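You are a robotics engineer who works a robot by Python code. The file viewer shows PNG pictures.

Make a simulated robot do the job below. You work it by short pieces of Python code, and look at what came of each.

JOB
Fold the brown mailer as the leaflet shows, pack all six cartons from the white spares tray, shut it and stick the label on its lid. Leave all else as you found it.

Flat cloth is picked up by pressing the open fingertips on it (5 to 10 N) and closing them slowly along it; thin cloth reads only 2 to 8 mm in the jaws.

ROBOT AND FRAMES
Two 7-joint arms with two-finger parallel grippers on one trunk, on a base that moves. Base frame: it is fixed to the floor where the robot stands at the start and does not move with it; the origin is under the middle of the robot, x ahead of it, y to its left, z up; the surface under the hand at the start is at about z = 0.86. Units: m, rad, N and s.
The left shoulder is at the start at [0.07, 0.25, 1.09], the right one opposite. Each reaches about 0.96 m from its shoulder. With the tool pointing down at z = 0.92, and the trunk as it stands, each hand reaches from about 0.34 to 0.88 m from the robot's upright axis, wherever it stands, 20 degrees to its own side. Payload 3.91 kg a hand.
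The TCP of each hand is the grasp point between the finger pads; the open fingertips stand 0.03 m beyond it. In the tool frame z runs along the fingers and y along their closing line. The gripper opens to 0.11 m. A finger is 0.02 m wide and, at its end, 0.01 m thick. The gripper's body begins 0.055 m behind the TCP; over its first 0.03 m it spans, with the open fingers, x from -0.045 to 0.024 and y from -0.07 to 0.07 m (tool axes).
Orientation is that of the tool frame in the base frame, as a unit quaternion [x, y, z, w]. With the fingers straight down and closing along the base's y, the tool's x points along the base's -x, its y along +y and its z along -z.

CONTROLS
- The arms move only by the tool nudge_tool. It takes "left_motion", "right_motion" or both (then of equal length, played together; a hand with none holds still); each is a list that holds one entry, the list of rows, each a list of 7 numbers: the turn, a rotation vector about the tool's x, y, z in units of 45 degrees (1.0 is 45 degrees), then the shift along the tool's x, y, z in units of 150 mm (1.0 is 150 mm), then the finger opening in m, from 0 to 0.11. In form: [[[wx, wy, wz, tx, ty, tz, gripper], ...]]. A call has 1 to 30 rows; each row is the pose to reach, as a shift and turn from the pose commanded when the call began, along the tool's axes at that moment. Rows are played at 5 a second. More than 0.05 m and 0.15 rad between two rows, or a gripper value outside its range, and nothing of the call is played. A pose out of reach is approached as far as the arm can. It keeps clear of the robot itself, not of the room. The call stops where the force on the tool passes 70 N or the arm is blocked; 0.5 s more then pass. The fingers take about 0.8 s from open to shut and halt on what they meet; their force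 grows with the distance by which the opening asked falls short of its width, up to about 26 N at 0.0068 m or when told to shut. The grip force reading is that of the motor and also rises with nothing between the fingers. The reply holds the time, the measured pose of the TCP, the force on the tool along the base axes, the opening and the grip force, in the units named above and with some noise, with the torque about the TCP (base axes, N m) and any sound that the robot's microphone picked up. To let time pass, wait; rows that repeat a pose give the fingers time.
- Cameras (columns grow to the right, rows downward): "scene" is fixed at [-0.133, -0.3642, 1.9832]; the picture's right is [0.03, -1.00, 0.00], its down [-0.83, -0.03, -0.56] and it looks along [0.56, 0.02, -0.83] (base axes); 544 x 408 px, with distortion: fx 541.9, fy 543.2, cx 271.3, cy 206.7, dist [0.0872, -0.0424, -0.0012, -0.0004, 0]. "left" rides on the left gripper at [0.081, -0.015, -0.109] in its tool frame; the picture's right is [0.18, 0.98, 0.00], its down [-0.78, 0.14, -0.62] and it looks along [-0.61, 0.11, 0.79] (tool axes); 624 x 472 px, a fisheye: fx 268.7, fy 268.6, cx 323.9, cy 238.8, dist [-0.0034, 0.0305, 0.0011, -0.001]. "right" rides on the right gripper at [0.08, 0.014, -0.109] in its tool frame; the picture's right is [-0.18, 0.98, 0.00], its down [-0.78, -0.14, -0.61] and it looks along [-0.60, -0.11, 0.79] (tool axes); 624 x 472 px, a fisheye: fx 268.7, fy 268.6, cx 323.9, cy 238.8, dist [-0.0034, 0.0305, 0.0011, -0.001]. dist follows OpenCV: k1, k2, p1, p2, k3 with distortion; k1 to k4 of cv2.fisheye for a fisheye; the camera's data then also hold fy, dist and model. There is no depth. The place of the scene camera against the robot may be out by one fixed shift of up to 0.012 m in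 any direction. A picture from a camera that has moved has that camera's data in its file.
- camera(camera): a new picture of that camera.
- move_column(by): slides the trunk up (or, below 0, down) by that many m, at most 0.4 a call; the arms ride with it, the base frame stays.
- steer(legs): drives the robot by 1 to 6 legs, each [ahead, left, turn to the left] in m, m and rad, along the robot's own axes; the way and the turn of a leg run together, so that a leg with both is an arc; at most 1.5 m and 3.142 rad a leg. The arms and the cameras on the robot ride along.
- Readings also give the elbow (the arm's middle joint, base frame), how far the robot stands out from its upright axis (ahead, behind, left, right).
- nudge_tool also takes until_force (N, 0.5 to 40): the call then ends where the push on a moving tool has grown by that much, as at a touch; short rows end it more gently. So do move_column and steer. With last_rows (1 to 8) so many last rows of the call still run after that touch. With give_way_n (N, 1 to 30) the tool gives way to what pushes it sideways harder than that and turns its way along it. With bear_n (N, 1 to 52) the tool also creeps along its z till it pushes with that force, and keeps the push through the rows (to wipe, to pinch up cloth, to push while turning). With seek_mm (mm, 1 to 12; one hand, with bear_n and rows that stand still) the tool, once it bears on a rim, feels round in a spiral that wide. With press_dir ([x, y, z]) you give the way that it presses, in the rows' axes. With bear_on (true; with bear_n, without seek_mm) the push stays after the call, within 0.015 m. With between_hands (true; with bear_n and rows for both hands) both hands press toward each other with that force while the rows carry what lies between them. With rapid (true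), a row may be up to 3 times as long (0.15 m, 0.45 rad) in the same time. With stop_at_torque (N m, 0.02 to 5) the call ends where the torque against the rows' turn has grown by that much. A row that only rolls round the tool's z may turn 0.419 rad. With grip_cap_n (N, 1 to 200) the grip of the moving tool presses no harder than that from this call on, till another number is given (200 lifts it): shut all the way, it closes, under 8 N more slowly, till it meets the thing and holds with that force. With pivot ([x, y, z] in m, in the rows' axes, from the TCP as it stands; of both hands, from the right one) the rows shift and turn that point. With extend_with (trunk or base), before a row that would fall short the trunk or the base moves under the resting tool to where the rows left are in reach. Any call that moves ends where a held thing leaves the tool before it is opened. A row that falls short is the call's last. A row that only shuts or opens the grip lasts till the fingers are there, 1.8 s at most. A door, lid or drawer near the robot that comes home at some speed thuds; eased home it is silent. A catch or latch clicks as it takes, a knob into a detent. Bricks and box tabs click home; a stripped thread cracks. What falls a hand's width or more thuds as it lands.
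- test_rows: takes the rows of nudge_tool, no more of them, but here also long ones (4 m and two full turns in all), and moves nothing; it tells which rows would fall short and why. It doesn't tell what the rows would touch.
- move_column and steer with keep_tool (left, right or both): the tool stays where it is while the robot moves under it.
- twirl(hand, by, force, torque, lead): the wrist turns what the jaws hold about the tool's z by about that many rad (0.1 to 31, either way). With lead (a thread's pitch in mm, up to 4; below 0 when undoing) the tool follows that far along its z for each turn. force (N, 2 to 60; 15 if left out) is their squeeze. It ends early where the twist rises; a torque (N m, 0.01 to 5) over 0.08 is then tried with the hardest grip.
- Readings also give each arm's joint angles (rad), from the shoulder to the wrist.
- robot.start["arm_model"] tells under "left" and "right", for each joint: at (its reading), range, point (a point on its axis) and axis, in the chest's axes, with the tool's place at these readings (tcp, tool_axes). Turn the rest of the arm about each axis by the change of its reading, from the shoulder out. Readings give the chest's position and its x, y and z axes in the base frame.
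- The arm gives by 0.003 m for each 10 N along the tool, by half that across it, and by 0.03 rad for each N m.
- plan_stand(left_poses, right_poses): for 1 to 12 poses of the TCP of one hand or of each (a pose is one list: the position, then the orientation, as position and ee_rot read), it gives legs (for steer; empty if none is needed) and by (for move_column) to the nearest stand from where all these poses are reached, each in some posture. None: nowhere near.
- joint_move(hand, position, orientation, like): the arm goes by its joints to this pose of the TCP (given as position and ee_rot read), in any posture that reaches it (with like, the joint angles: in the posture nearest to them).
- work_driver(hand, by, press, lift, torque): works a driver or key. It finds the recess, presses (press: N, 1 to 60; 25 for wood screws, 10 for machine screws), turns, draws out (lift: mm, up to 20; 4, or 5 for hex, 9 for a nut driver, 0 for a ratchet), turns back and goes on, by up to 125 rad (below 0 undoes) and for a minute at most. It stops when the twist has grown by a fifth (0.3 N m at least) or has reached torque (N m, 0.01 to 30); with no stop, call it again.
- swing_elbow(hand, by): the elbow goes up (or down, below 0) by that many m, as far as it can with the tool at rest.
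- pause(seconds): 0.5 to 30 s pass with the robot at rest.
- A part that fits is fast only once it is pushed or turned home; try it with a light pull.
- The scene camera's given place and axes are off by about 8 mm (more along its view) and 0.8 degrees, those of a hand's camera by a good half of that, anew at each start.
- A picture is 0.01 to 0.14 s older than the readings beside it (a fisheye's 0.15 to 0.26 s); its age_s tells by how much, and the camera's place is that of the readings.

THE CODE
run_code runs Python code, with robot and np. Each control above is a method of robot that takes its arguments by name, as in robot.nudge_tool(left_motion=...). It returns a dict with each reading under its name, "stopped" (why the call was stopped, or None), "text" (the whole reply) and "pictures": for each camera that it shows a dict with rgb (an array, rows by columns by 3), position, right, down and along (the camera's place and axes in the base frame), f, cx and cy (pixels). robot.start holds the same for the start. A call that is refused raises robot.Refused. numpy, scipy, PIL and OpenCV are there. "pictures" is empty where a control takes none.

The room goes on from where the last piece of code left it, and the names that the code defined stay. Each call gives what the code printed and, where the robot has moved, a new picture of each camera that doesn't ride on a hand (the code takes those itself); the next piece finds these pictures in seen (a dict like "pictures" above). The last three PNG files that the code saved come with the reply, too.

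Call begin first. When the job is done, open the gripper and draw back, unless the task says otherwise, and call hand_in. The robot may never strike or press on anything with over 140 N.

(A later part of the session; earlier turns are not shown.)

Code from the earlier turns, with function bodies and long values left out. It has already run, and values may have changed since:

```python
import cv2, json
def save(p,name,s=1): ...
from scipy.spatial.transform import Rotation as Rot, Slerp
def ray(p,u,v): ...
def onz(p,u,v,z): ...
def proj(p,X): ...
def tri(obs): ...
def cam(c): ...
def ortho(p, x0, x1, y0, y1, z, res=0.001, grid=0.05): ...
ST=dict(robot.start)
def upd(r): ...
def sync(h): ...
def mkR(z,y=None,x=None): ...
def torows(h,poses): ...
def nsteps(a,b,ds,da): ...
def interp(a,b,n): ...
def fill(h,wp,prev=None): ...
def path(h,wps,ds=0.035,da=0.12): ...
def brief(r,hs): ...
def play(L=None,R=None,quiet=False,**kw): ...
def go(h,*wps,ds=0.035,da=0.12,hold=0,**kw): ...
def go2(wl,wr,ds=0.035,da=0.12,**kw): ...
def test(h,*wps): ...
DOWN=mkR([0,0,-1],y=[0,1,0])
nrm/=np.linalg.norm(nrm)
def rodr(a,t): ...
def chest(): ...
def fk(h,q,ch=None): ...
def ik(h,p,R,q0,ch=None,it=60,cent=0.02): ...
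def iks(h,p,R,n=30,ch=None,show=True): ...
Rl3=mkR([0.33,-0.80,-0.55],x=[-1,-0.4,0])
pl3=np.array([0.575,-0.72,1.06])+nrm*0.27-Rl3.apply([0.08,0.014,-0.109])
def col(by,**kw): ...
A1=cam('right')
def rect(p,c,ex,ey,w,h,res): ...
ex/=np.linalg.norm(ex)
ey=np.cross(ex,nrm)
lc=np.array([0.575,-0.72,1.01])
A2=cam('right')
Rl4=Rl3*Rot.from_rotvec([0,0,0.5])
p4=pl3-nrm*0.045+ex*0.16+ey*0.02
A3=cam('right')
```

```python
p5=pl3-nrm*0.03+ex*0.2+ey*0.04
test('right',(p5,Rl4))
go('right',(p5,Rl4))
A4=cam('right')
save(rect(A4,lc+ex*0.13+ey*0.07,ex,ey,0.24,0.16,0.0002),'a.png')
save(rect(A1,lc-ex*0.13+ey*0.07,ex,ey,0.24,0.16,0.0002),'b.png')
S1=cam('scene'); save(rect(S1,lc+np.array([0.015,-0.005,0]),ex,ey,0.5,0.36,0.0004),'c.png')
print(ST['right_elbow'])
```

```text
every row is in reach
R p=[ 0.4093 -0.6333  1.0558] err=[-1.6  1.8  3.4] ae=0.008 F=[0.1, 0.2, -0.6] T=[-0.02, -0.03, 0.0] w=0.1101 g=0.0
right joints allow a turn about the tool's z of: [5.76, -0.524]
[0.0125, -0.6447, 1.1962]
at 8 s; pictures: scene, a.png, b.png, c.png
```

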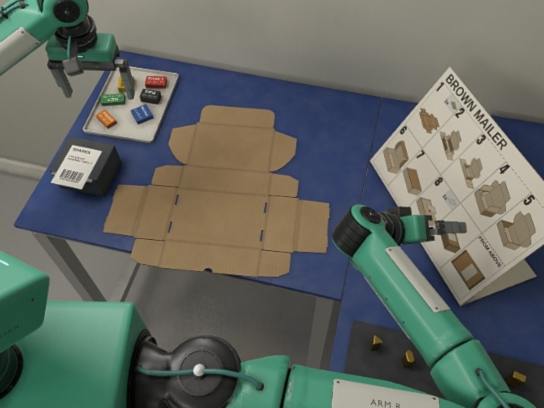

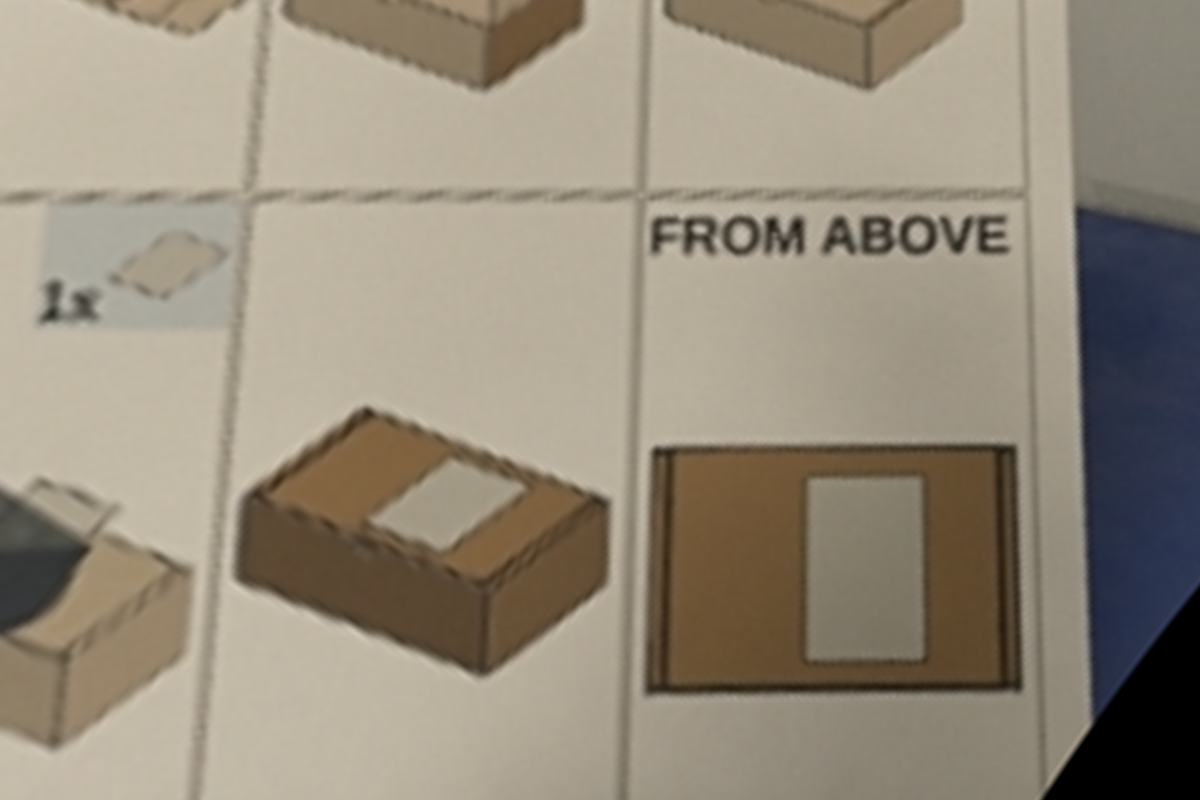

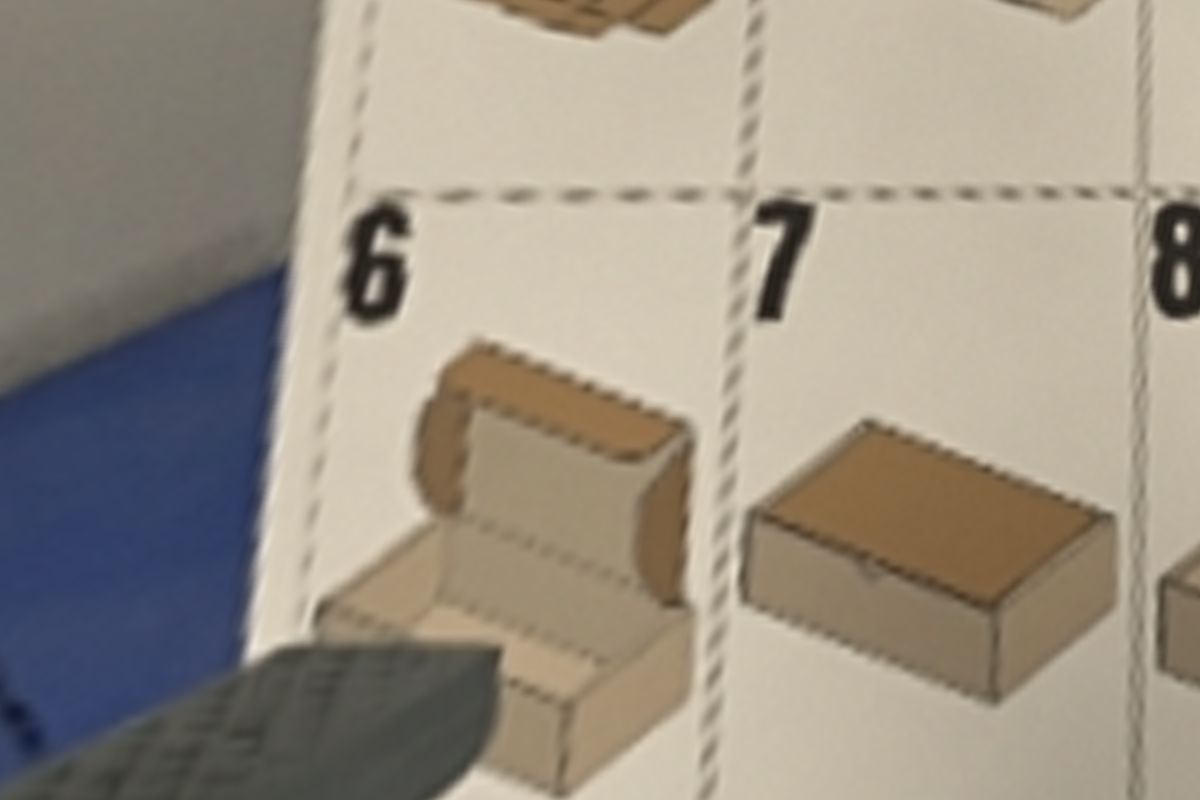

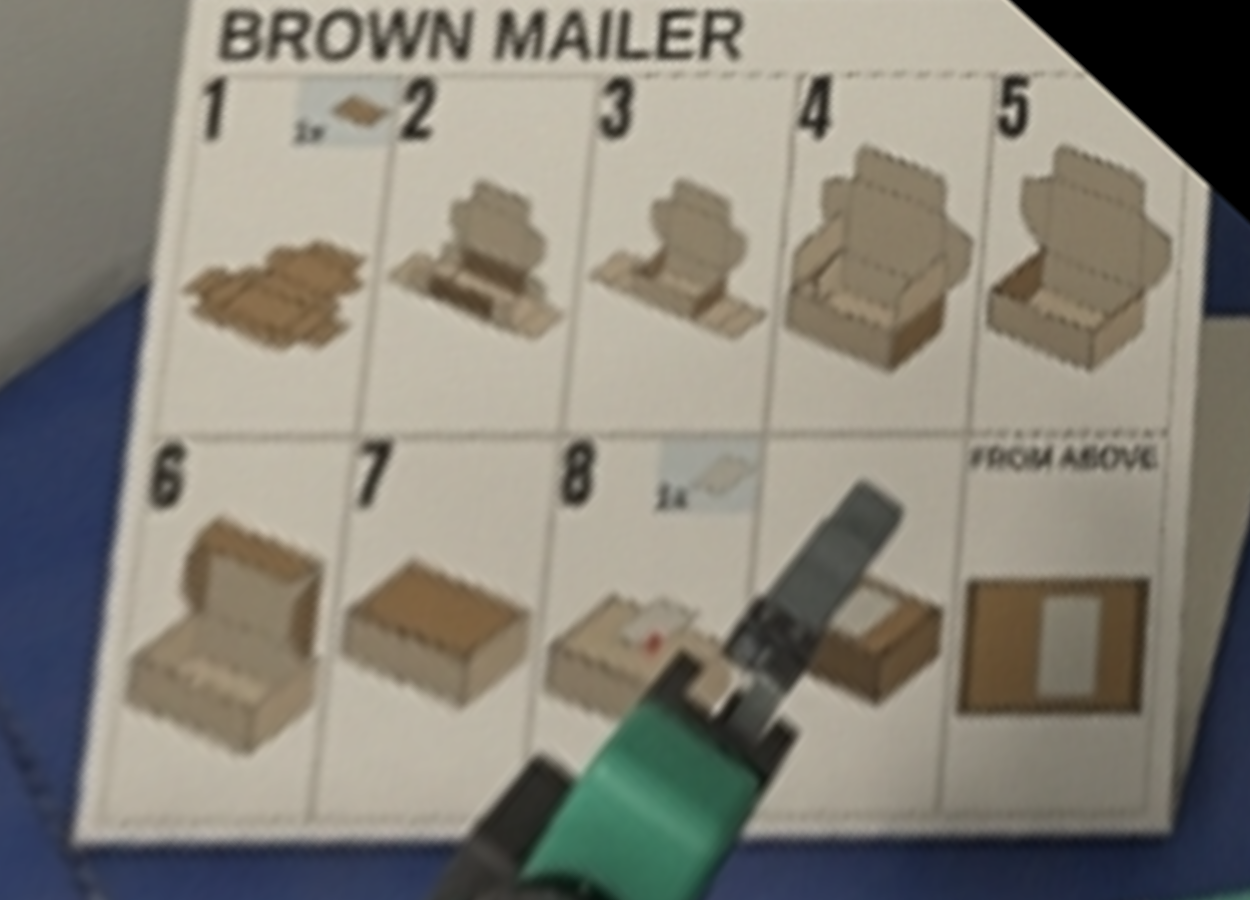

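```python
go('right',(np.array([0.42,-0.5,1.12]),),(np.array([0.40,-0.36,1.12]),DOWN))
print(ST['right_joint angles'],ST['chest position'],ST['stands out'])
Rb=mkR([-0.5,-0.2,-1],y=[0,1,0])
test('right',(np.array([0.33,-0.38,1.12]),Rb))
A=cam('right'); save(A,'a.png',2)
```

```text
R p=[ 0.399  -0.3578  1.1213] err=[-1.   2.2  1.3] ae=0.006 F=[-0.5, 0.4, 0.4] T=[-0.01, 0.01, -0.05] w=0.1101 g=0.2
right joints allow a turn about the tool's z of: [5.236, -0.698]
[2.36, 1.337, -2.084, 2.283, -1.281, 1.658, -2.227] [0.0043, -0.0019, 1.205] [0.673, 0.29, 0.389, 0.714]
every row is in reach
at 12 s; pictures: scene, a.png
```

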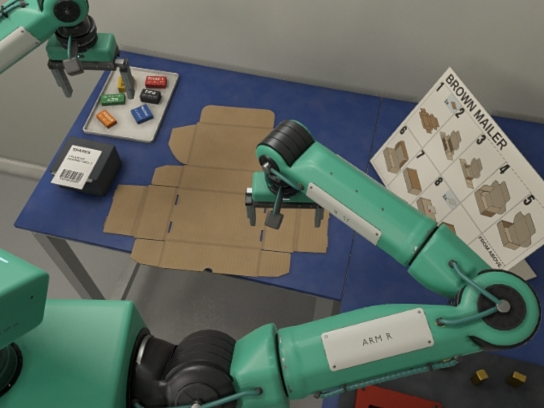

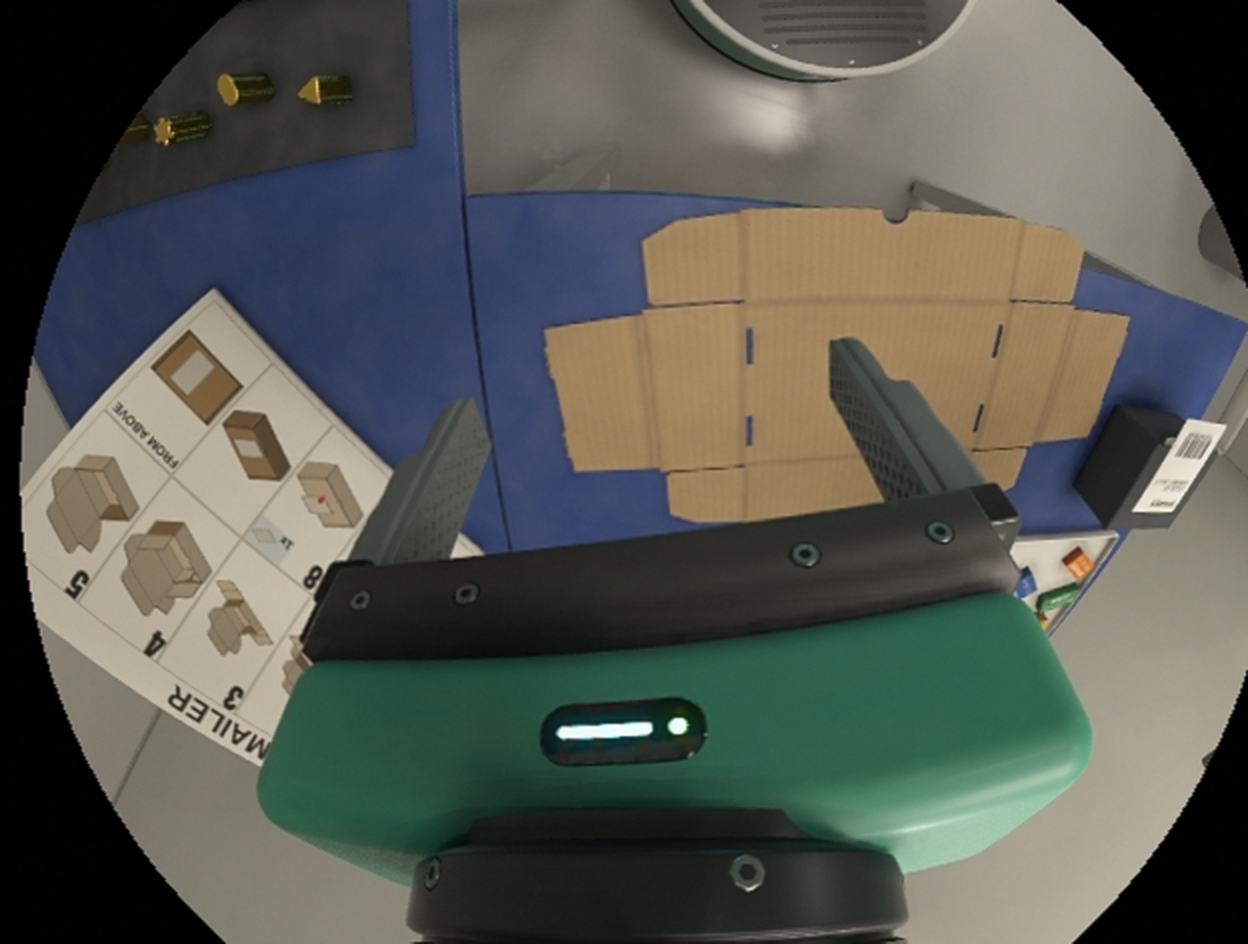

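```python
def drive(legs,**kw):
    r=robot.steer(legs=legs,**kw); upd(r); sync('left'); sync('right'); brief(r,['left','right']); print(ST['robot x, y, heading'],ST['chest position']); return r
drive([[0.0,-0.07,0],[0,0,-0.17]])
print(ST['left_joint angles'],ST['right_joint angles'])
save(cam('left'),'a.png',2)
```

```text
L p=[ 0.6128 -0.1667  1.2214] err=[0. 0. 0.] ae=0.000 F=[-0.7, -0.4, 1.1] T=[-0.01, 0.0, -0.01] w=0.11 g=0.0
R p=[ 0.3324 -0.4901  1.1216] err=[0. 0. 0.] ae=0.000 F=[0.2, 0.2, 0.5] T=[0.01, -0.01, -0.02] w=0.1101 g=0.0
[0.003, -0.0721, -0.17] [0.0043, -0.0713, 1.2035]
[1.677, 0.192, -1.162, 1.328, 1.573, -2.011, 1.159] [2.358, 1.339, -2.084, 2.281, -1.281, 1.656, -2.229]
at 15 s; pictures: scene, a.png
```

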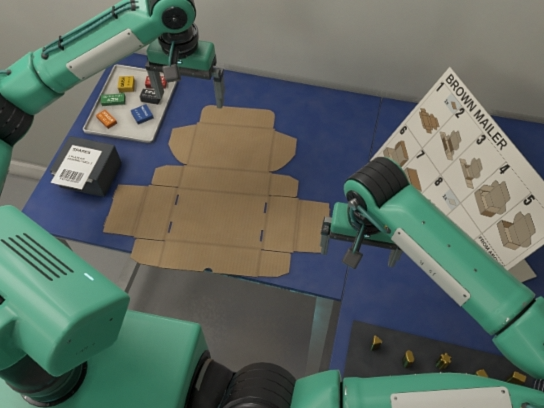

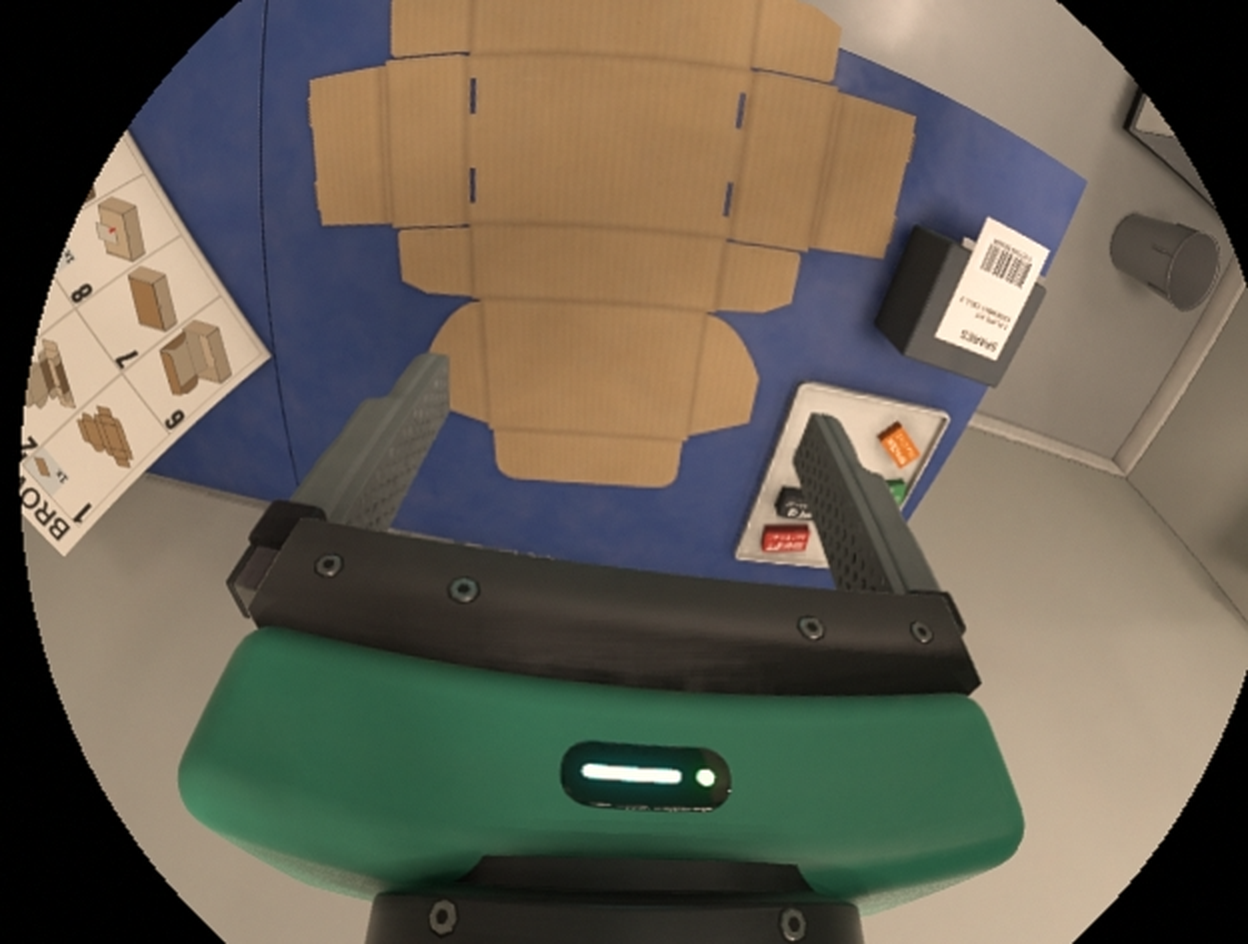

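```python
def Rz(d): return Rot.from_euler('z',d,degrees=True)
def Rx(d): return Rot.from_euler('x',d,degrees=True)
def Ry(d): return Rot.from_euler('y',d,degrees=True)
def wait(s=0.5):
    r=robot.pause(seconds=s); upd(r); return r
def shot(h):
    wait(0.5); p=cam(h); p=dict(p); p['hand']=h; p['tp']=np.array(ST[h+'_position']); p['tq']=np.array(ST[h+'_ee_rot']); return p
CAL=[]
bc=np.array([0.555,-0.205,0.86])
def viewpose(h,R,dist,tgt=bc,off=0.0):
    c=np.array([0.081,-0.015 if h=='left' else 0.014,-0.109])
    d=Ry(-15+off).apply([0,0,1])
    return tgt-R.apply(d)*dist-R.apply(c)
VP=[(Rz(0)*DOWN,0.33),(Rz(-45)*DOWN,0.28),(Rz(-90)*DOWN,0.30),(Rz(-135)*DOWN,0.27),(Rx(-25)*Rz(-90)*DOWN,0.3),(Ry(-25)*DOWN,0.3),(Rz(45)*DOWN,0.26),(Rz(0)*DOWN,0.22)]
W=[(viewpose('left',R,d),R) for R,d in VP]
for w in W: print(w[0])
test('left',*W)
```

```text
[ 0.5506 -0.19    1.0698]
[ 0.5716 -0.2004  1.0215]
[ 0.57   -0.2084  1.0408]
[ 0.5577 -0.2235  1.0118]
[ 0.57   -0.1316  1.0253]
[ 0.4816 -0.19    1.0253]
[ 0.5541 -0.1847  1.0021]
[ 0.5791 -0.19    0.9635]
every row is in reach
at 15 s; pictures: scene
```

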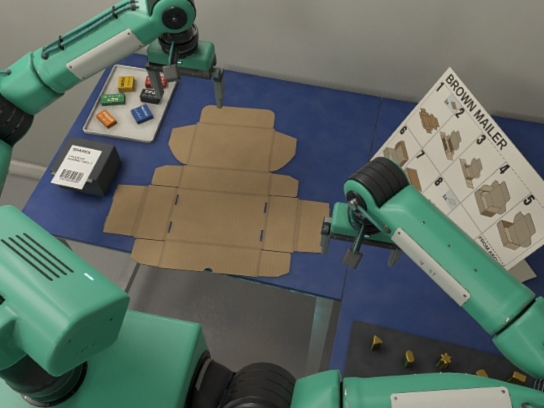

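```python
for w in W:
    go('left',w,quiet=True); CAL.append(shot('left')); print(ST['left_position'],ST['left_joint angles'],ST['left_elbow'],ST['chest position'][2])
def mosaic(ims,n):
    ims=[i['rgb'] if isinstance(i,dict) else i for i in ims]
    while len(ims)%n: ims.append(np.zeros_like(ims[0]))
    return np.vstack([np.hstack(ims[i:i+n]) for i in range(0,len(ims),n)])
save(mosaic(CAL,3),'a.png')
```

```text
[0.5503, -0.1914, 1.0689] [1.634, 0.26, -1.508, 1.613, 1.63, -1.646, 1.531] [0.5118, 0.1801, 1.2327] 1.2068
[0.5707, -0.2007, 1.0236] [1.573, 0.23, -1.553, 1.538, 1.569, -1.59, 0.691] [0.5128, 0.1684, 1.2083] 1.2061
[0.5673, -0.2077, 1.0408] [1.585, 0.209, -1.522, 1.52, 1.576, -1.621, -0.082] [0.5119, 0.1592, 1.2167] 1.209
[0.5559, -0.223, 1.0113] [1.559, 0.182, -1.559, 1.524, 1.557, -1.574, -0.84] [0.5125, 0.1502, 1.2007] 1.2055
[0.5679, -0.1298, 1.0241] [1.412, 0.59, -1.389, 1.834, 1.538, -1.264, -0.182] [0.481, 0.3125, 1.1563] 1.2065
[0.4804, -0.1893, 1.0247] [1.504, 0.222, -1.522, 1.993, 1.107, -1.778, 1.885] [0.5169, 0.1647, 1.1782] 1.203
[0.5533, -0.1844, 1.0012] [1.405, 0.265, -1.391, 1.628, 1.415, -1.71, 2.292] [0.5054, 0.1843, 1.1422] 1.2037
[0.5768, -0.1894, 0.9611] [1.388, 0.248, -1.461, 1.532, 1.388, -1.627, 1.445] [0.5046, 0.1754, 1.1371] 1.2063
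at 36 s; pictures: scene, a.png
```

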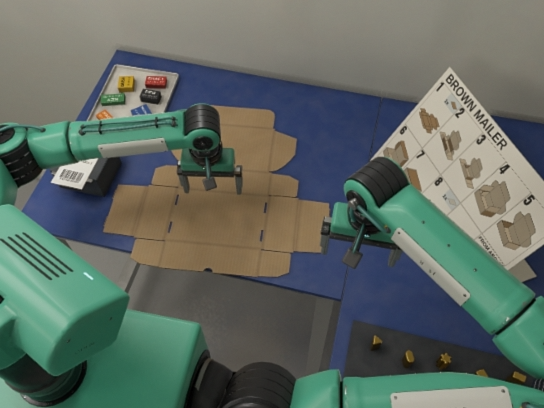

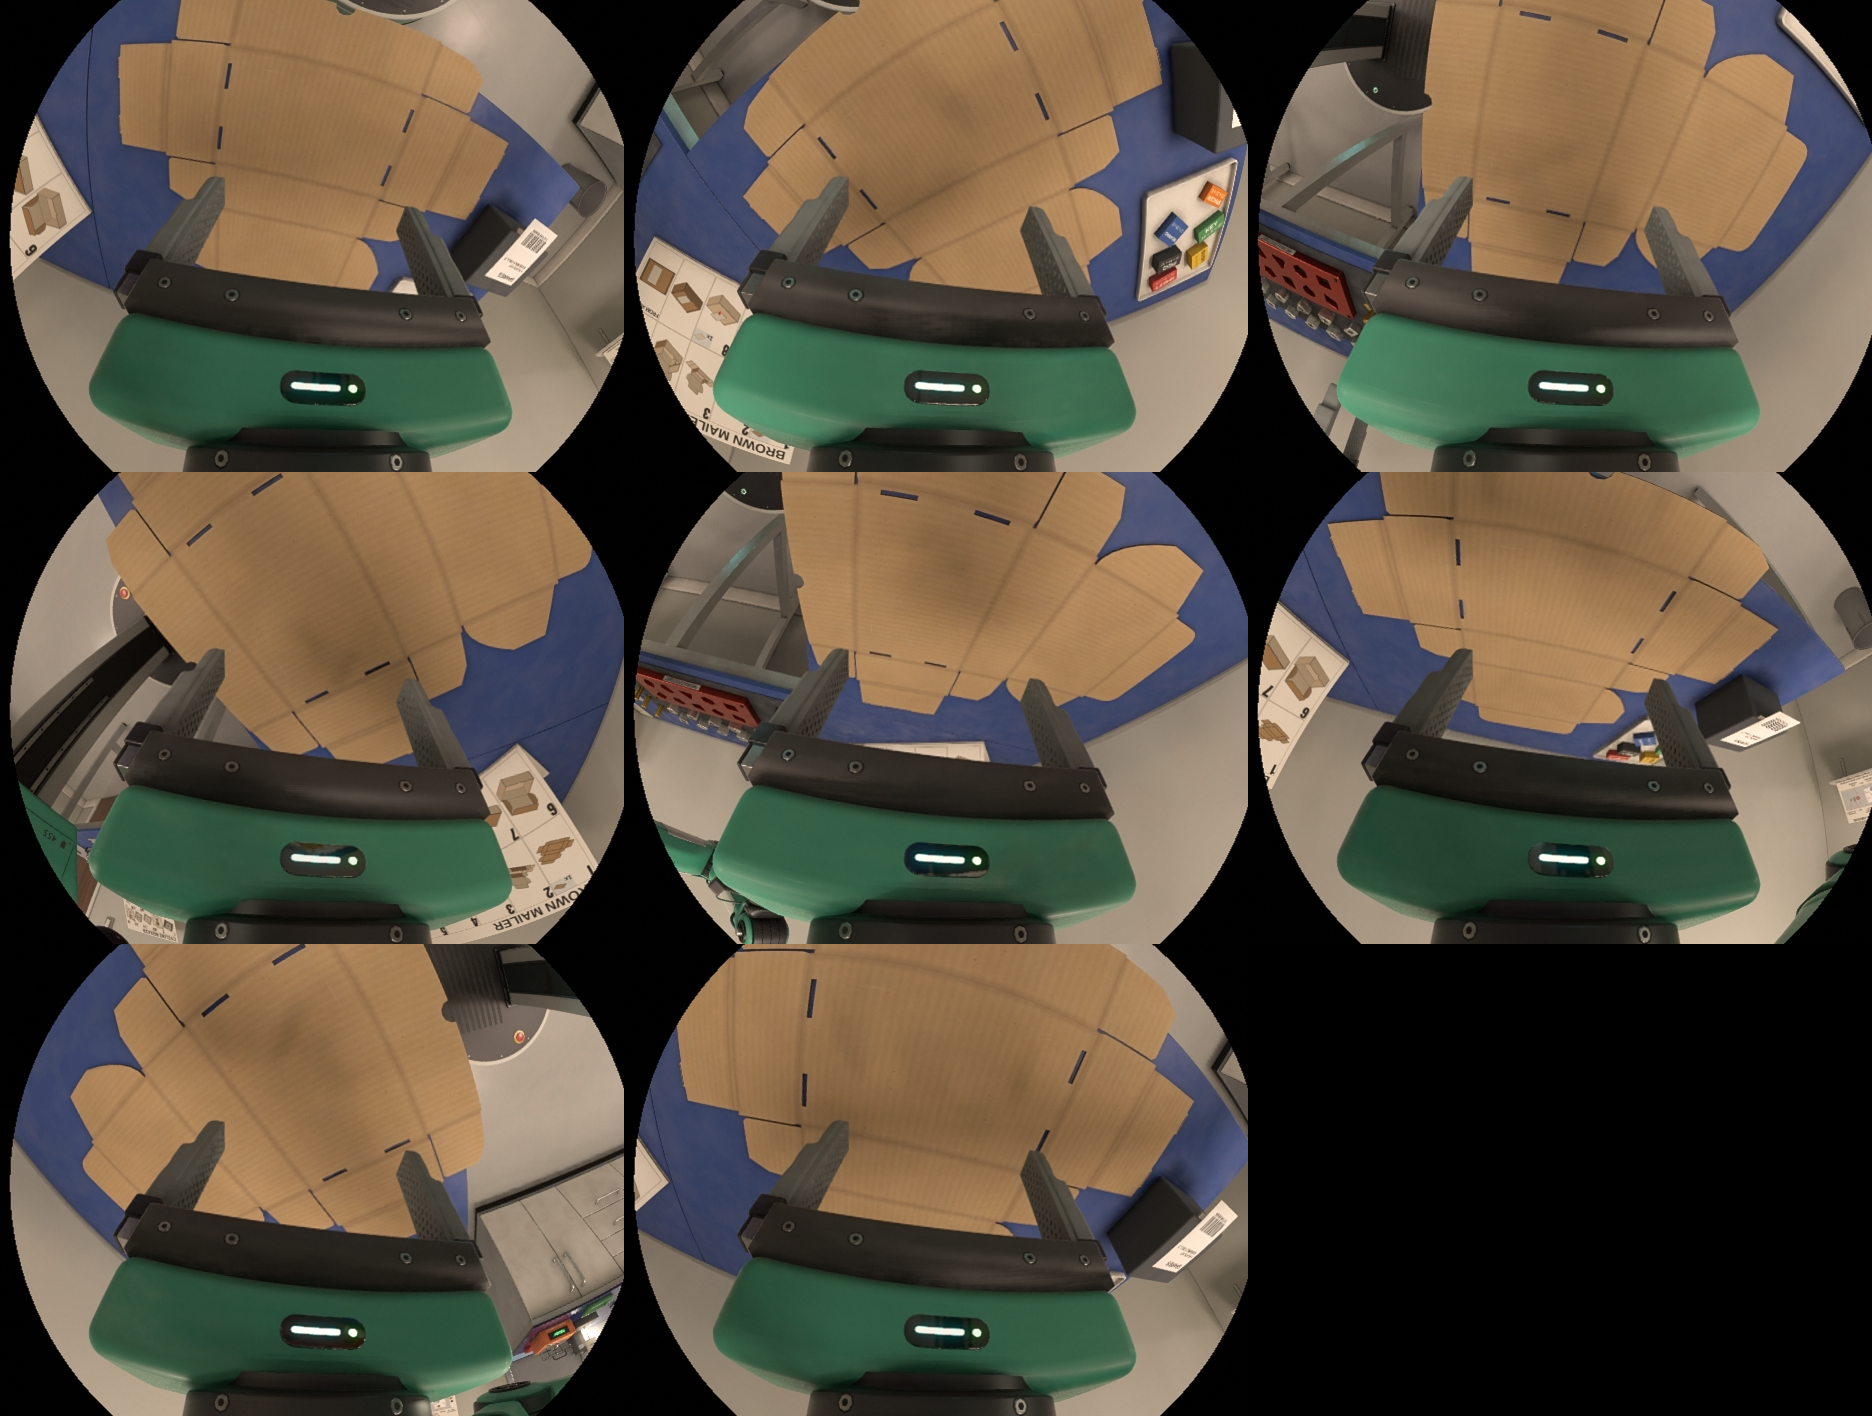

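```python
sync('left');sync('right')
go('left',(np.array([0.56,-0.15,1.08]),),(np.array([0.50,0.12,1.12]),DOWN))
VP=[(Rz(0)*DOWN,0.33),(Rz(45)*DOWN,0.28),(Rz(90)*DOWN,0.30),(Rz(125)*DOWN,0.27),(Rx(25)*Rz(90)*DOWN,0.3),(Ry(-25)*DOWN,0.3),(Rz(-35)*DOWN,0.26),(Rz(0)*DOWN,0.22)]
W=[(viewpose('right',R,d),R) for R,d in VP]
r=test('right',*W)
if 'every row' in r['text']:
  for w in W:
    go('right',w,quiet=True); CAL.append(shot('right')); print(np.array(ST['right_position'])-w[0],ST['right_joint angles'],ST['right_elbow'],ST['chest position'][2]); sync('right')
  save(mosaic(CAL[8:],3),'a.png')
```

```text
L p=[0.4998 0.1229 1.1204] err=[-0.2  2.9  0.4] ae=0.007 F=[0.5, 0.3, -0.3] T=[-0.01, 0.0, 0.02] w=0.11 g=0.0
left joints allow a turn about the tool's z of: [4.189, -1.745]
right hand would fall short: row 3, 4, 5, 6 (row 3: joint 7 at its end (1 is at the shoulder); short by 0.017 m and 0.628 rad; another posture of the arm reaches the last pose; with extend_with the robot looks for a place from which the rows are in reach)
at 39 s; pictures: scene
```

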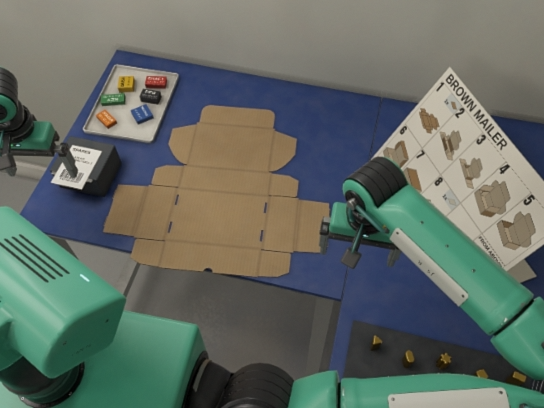

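```python
sync('right')
go('right',(np.array([0.48,-0.30,1.14]),DOWN))
print(ST['right_joint angles'])
o=iks('right',np.array([0.5,-0.28,1.12]),Rz(30)*DOWN)
```

```text
R p=[ 0.4816 -0.2967  1.1375] err=[ 1.6  3.3 -2.5] ae=0.008 F=[-0.8, -0.5, 0.1] T=[-0.02, 0.0, -0.01] w=0.1101 g=0.1
right joints allow a turn about the tool's z of: [5.411, -0.873]
[2.162, 0.635, -1.96, 1.939, -1.136, 1.407, -2.138]
0 [ 1.95  0.62 -1.76  1.88 -1.27  1.51 -2.61] margin 0.39 elbow [ 0.3  -0.59  1.33] wrist [ 0.5  -0.28  1.31]
19 [-1.02  2.57  1.16  1.88  1.99 -1.36  0.47] margin 0.00 elbow [ 0.29 -0.57  1.38] wrist [ 0.5  -0.28  1.31]
at 41 s; pictures: scene
```

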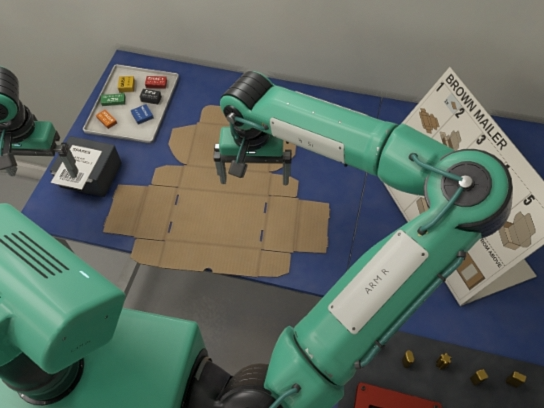

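```python
def jm(h,p,R,like=None):
    kw={} if like is None else dict(like=[float(x) for x in like])
    r=robot.joint_move(hand=h,position=[float(x) for x in p],orientation=[float(x) for x in R.as_quat()],**kw); upd(r); sync('left'); sync('right'); brief(r,[h]); print(ST[h+'_joint angles']); return r
jm('right',[0.5,-0.28,1.14],Rz(30)*DOWN,[1.95,0.62,-1.76,1.88,1.87,-1.51,0.53])
r=test('right',*W)
```

```text
R p=[ 0.4995 -0.2817  1.1406] err=[0. 0. 0.] ae=0.000 F=[0.0, 0.5, 0.1] T=[-0.01, -0.03, 0.01] w=0.1101 g=0.0
[1.939, 0.62, -1.691, 1.876, 1.881, -1.573, 0.543]
every row is in reach
at 46 s; pictures: scene
```

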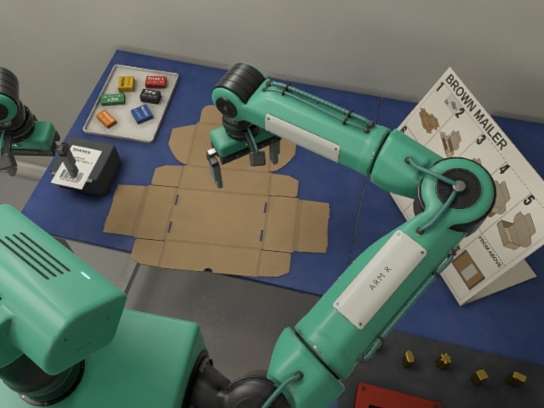

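```python
for w in W:
    go('right',w,quiet=True); CAL.append(shot('right')); print(np.array(ST['right_position'])-w[0],ST['right_joint angles'],ST['right_elbow'],ST['chest position'][2]); sync('right')
save(mosaic(CAL[8:],3),'a.png')
go('right',(np.array([0.42,-0.42,1.1]),DOWN))
```

```text
[ 0.0009  0.0031 -0.0002] [1.848, 0.421, -1.784, 1.716, 1.806, -1.436, 1.079] [0.3554, -0.533, 1.3053] 1.2069
[-0.0008 -0.0019 -0.0002] [1.742, 0.384, -1.772, 1.649, 1.717, -1.426, 0.284] [0.3717, -0.5205, 1.2668] 1.2046
[-0.0013  0.0017 -0.0002] [1.738, 0.372, -1.721, 1.648, 1.714, -1.477, -0.489] [0.3733, -0.516, 1.2639] 1.2069
[ 0.0023 -0.0001 -0.0002] [1.681, 0.36, -1.714, 1.665, 1.66, -1.45, -1.058] [0.3783, -0.5125, 1.2433] 1.2066
[-0.0016 -0.0005  0.0025] [1.573, 0.695, -1.59, 1.702, 1.869, -1.232, -0.794] [0.3005, -0.6164, 1.2087] 1.2075
[ 0.0002 -0.0005 -0.0031] [1.693, 0.565, -1.723, 2.197, 1.161, -1.401, 1.513] [0.331, -0.5847, 1.2437] 1.2049
[ 0.0017  0.0007 -0.0003] [1.6, 0.442, -1.635, 1.7, 1.588, -1.513, 1.693] [0.3641, -0.5407, 1.2115] 1.2039
[ 0.0001 -0.0004  0.0011] [1.536, 0.401, -1.662, 1.618, 1.529, -1.468, 1.052] [0.3705, -0.5303, 1.1951] 1.2109
R p=[ 0.4195 -0.4208  1.0989] err=[-0.5 -0.8 -1.1] ae=0.004 F=[-0.6, -0.1, -0.2] T=[0.01, 0.03, 0.0] w=0.1101 g=0.1
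right joints allow a turn about the tool's z of: [2.094, -3.84]
at 68 s; pictures: scene, a.png
```

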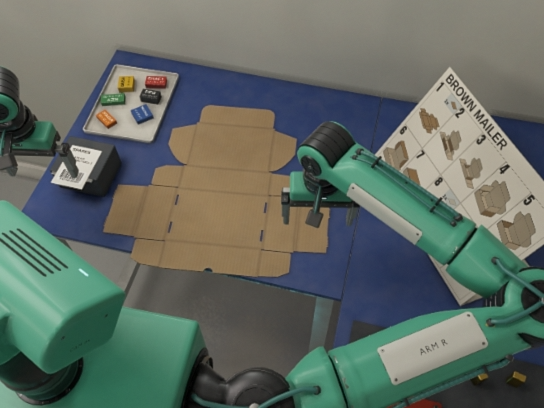

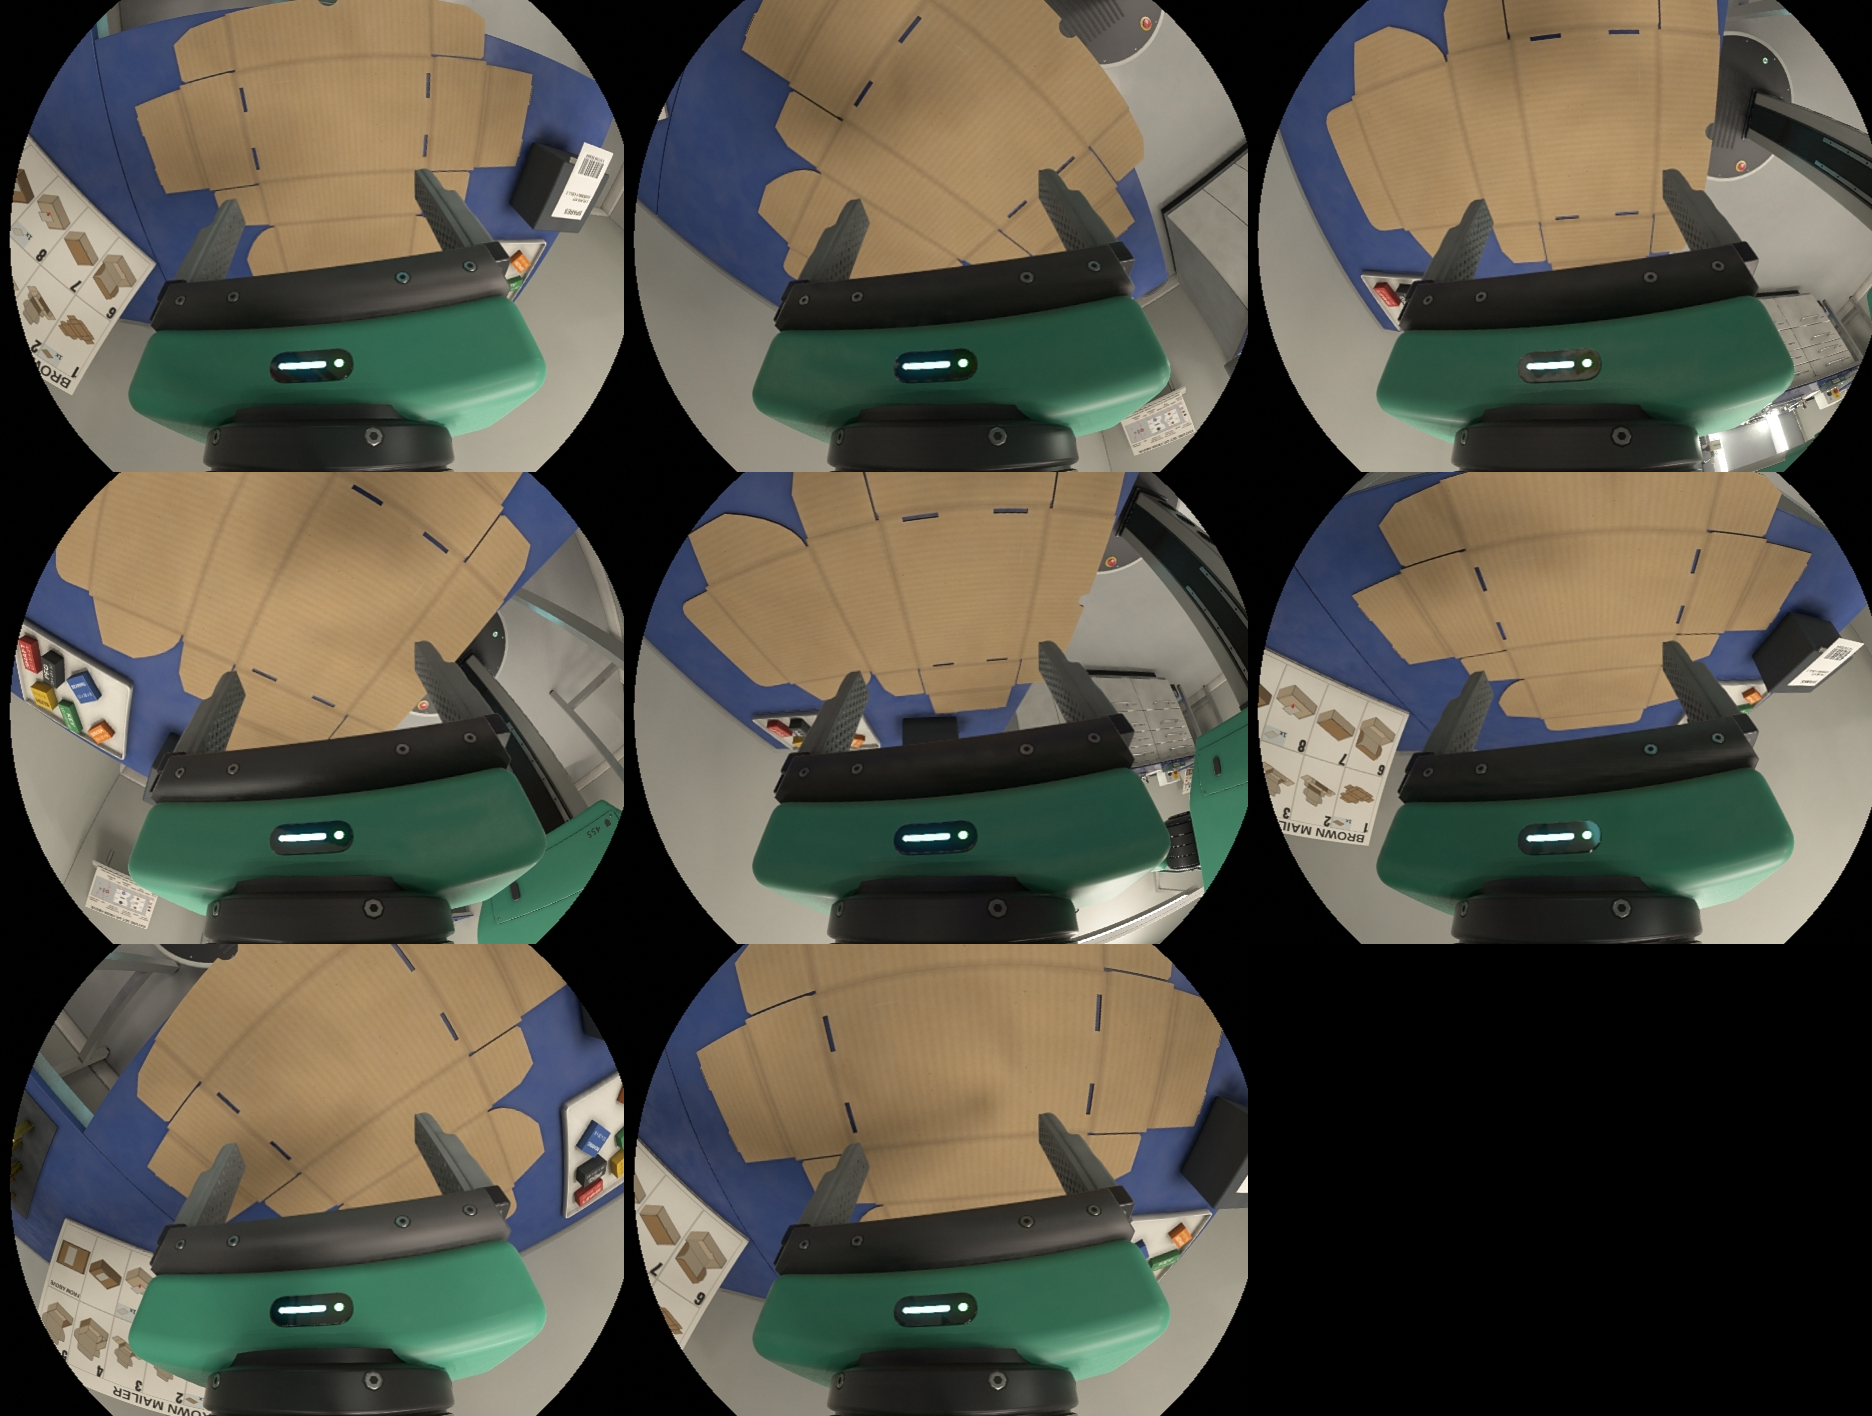

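```python
from scipy.optimize import least_squares
SL0=np.array([[0.5997,-0.1001,0.865],[0.522,-0.0945,0.865],[0.5831,-0.3179,0.865],[0.504,-0.311,0.865]])-[0.006,0,0]
def findslot(p,X,r=0.03):
    res=0.0005
    im=ortho(p,X[0]-r,X[0]+r,X[1]-r*0.7,X[1]+r*0.7,X[2],res,0).astype(float)
    m=((im[...,2]>0.8*im[...,0])&(im.sum(2)>30)&(im[...,2]>1.05*im[...,1])).astype(np.uint8)
    n,lab,st,ce=cv2.connectedComponentsWithStats(m)
    best=None
    for i in range(1,n):
        x,y,w,h,a=st[i]
        if 40<h<64 and 3<w<18 and y>0 and y+h<m.shape[0]: best=(ce[i],h,w)
    if best is None: return None
    P=np.array([X[0]+r-best[0][1]*res,X[1]+r*0.7-best[0][0]*res,X[2]])
    return proj(p,P)[0],P,best[1]*res
OB=[]
for i,p in enumerate(CAL):
    for j,X in enumerate(SL0):
        f=findslot(p,X)
        if f: OB.append((i,j,f[0],f[2]))
print(len(OB),[ (o[0],o[1],round(o[3],4)) for o in OB])
def corr(p,d):
    q=dict(p); M=np.stack([p['right'],p['down'],p['along']],1); U,_,Vt=np.linalg.svd(M); M=U@Vt
    q['position']=p['position']+M@d[:3]; M=M@Rot.from_rotvec(d[3:6]).as_matrix()
    q['right'],q['down'],q['along']=M.T; return q
def res(x):
    out=[]
    for i,j,uv,_ in OB:
        p=CAL[i]; d=x[:6] if p['hand']=='left' else x[6:12]
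        out+=list(proj(corr(p,d),x[12+3*j:15+3*j])[0]-uv)
    out+=list(x[[0,1,2,6,7,8]]/0.005*0.5)+list(x[[3,4,5,9,10,11]]/0.008*0.5)
    return np.array(out)
x0=np.r_[np.zeros(12),SL0.ravel()]
s=least_squares(res,x0,loss='soft_l1',f_scale=0.7); x=s.x
print(x[:6],x[6:12]);print(x[12:].reshape(4,3)); print(np.std(res(x)[:-12]),np.abs(res(x)[:-12]).max())
print(np.sqrt(np.diag(np.linalg.inv(s.jac.T@s.jac)))*0.5)
```

```text
51 [(0, 0, np.float64(0.0265)), (0, 2, np.float64(0.027)), (0, 3, np.float64(0.027)), (1, 0, np.float64(0.0275)), (1, 1, np.float64(0.0255)), (1, 2, np.float64(0.026)), (1, 3, np.float64(0.027)), (2, 0, np.float64(0.027)), (2, 1, np.float64(0.027)), (3, 0, np.float64(0.027)), (3, 1, np.float64(0.0265)), (3, 3, np.float64(0.026)), (4, 0, np.float64(0.0285)), (4, 1, np.float64(0.0285)), (5, 0, np.float64(0.0245)), (5, 1, np.float64(0.026)), (5, 2, np.float64(0.0265)), (5, 3, np.float64(0.027)), (6, 2, np.float64(0.0285)), (6, 3, np.float64(0.0295)), (7, 0, np.float64(0.021)), (7, 1, np.float64(0.027)), (7, 2, np.float64(0.0275)), (7, 3, np.float64(0.0285)), (8, 0, np.float64(0.0265)), (8, 1, np.float64(0.024)), (8, 2, np.float64(0.0275)), (8, 3, np.float64(0.028)), (9, 0, np.float64(0.026)), (9, 2, np.float64(0.0275)), (9, 3, np.float64(0.028)), (10, 1, np.float64(0.0255)), (10, 2, np.float64(0.028)), (10, 3, np.float64(0.028)), (11, 1, np.float64(0.025)), (11, 2, np.float64(0.028)), (11, 3, np.float64(0.0275)), (12, 2, np.float64(0.027)), (12, 3, np.float64(0.0265)), (13, 0, np.float64(0.0245)), (13, 1, np.float64(0.026)), (13, 2, np.float64(0.0255)), (13, 3, np.float64(0.0265)), (14, 0, np.float64(0.0275)), (14, 1, np.float64(0.0275)), (14, 2, np.float64(0.026)), (14, 3, np.float64(0.027)), (15, 0, np.float64(0.026)), (15, 1, np.float64(0.0275)), (15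, 2, np.float64(0.0275)), (15, 3, np.float64(0.0285))]
[0.0011 0.0018 0.0003 0.0097 0.019  0.0066] [-0.0017  0.002  -0.0038 -0.0101  0.0074 -0.0013]
[[ 0.5919 -0.0913  0.8611]
 [ 0.5145 -0.0853  0.8606]
 [ 0.5757 -0.3101  0.8595]
 [ 0.4975 -0.3039  0.8596]]
0.6901661012503938 2.6887098490324206
[0.0012 0.0012 0.0018 0.003  0.0046 0.005  0.001  0.0011 0.0017 0.0032 0.0041 0.0051 0.0007 0.0008 0.0007 0.0007 0.0008 0.0006 0.0006 0.0007 0.0008 0.0007
 0.0007 0.0006]
at 68 s; pictures: none, as the robot has not moved
```

```python
OB=[o for o in OB if o[3]>0.0235]
s=least_squares(res,x0,loss='soft_l1',f_scale=0.7); x=s.x
DC={'left':x[:6].copy(),'right':x[6:12].copy()}; SL=x[12:].reshape(4,3).copy(); print(SL,np.std(res(x)[:-12]))
CC=[corr(p,DC[p['hand']]) for p in CAL]
_shot=shot
def shot(h): return corr(_shot(h),DC[h])
c=SL.mean(0); v=(SL[0]+SL[1]-SL[2]-SL[3])/2; th=np.arctan2(-v[0],v[1]); print(c,np.degrees(th),np.linalg.norm(v))
BOX=dict(c=np.array([c[0],c[1],0.858]),th=th)
def B(u,v=None,w=None):
    a=np.array([u,v,w] if v is not None else u,float); return BOX['c']+Rot.from_euler('z',BOX['th']).apply(a)
def Bi(P): return Rot.from_euler('z',BOX['th']).inv().apply(np.array(P)-BOX['c'])
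def BR(R): return Rot.from_euler('z',BOX['th'])*R
def bortho(p,u0,u1,v0,v1,w,res=0.0005,grid=0.02):
    us=np.arange(u1,u0,-res); vs=np.arange(v1,v0,-res); V,U=np.meshgrid(vs,us)
    uv=proj(p,B(np.stack([U.ravel(),V.ravel(),np.full(U.size,w)],1))).astype(np.float32)
    im=cv2.remap(p['rgb'],uv[:,0].reshape(U.shape),uv[:,1].reshape(U.shape),cv2.INTER_CUBIC).copy()
    if grid:
        for a in np.arange(np.ceil(u0/grid)*grid,u1,grid):
            r=int(round((u1-a)/res)); cv2.putText(im,'%d'%round(a*1000),(2,r+4),0,0.4,(255,255,0),1)
            for b in np.arange(np.ceil(v0/grid)*grid,v1,grid):
                cv2.drawMarker(im,(int(round((v1-b)/res)),r),(255,255,0),cv2.MARKER_CROSS,4,1)
        for b in np.arange(np.ceil(v0/grid)*grid,v1,grid):
            cv2.putText(im,'%d'%round(b*1000),(int(round((v1-b)/res))-12,12),0,0.35,(255,255,0),1)
    return im
save(bortho(CC[0],-0.18,0.2,-0.3,0.3,0.002),'a.png')
save(bortho(CC[8],-0.18,0.2,-0.3,0.3,0.002),'b.png')
save(bortho(CC[2],0.0,0.4,-0.25,0.25,0.002),'c.png')
```

```text
[[ 0.5923 -0.0912  0.8608]
 [ 0.5146 -0.0851  0.8604]
 [ 0.5756 -0.3102  0.8595]
 [ 0.4973 -0.3039  0.8596]] 0.6137602320387859
[ 0.545  -0.1976  0.8601] -4.459482510552023 0.21958176852424416
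at 68 s; pictures: a.png, b.png, c.png
```

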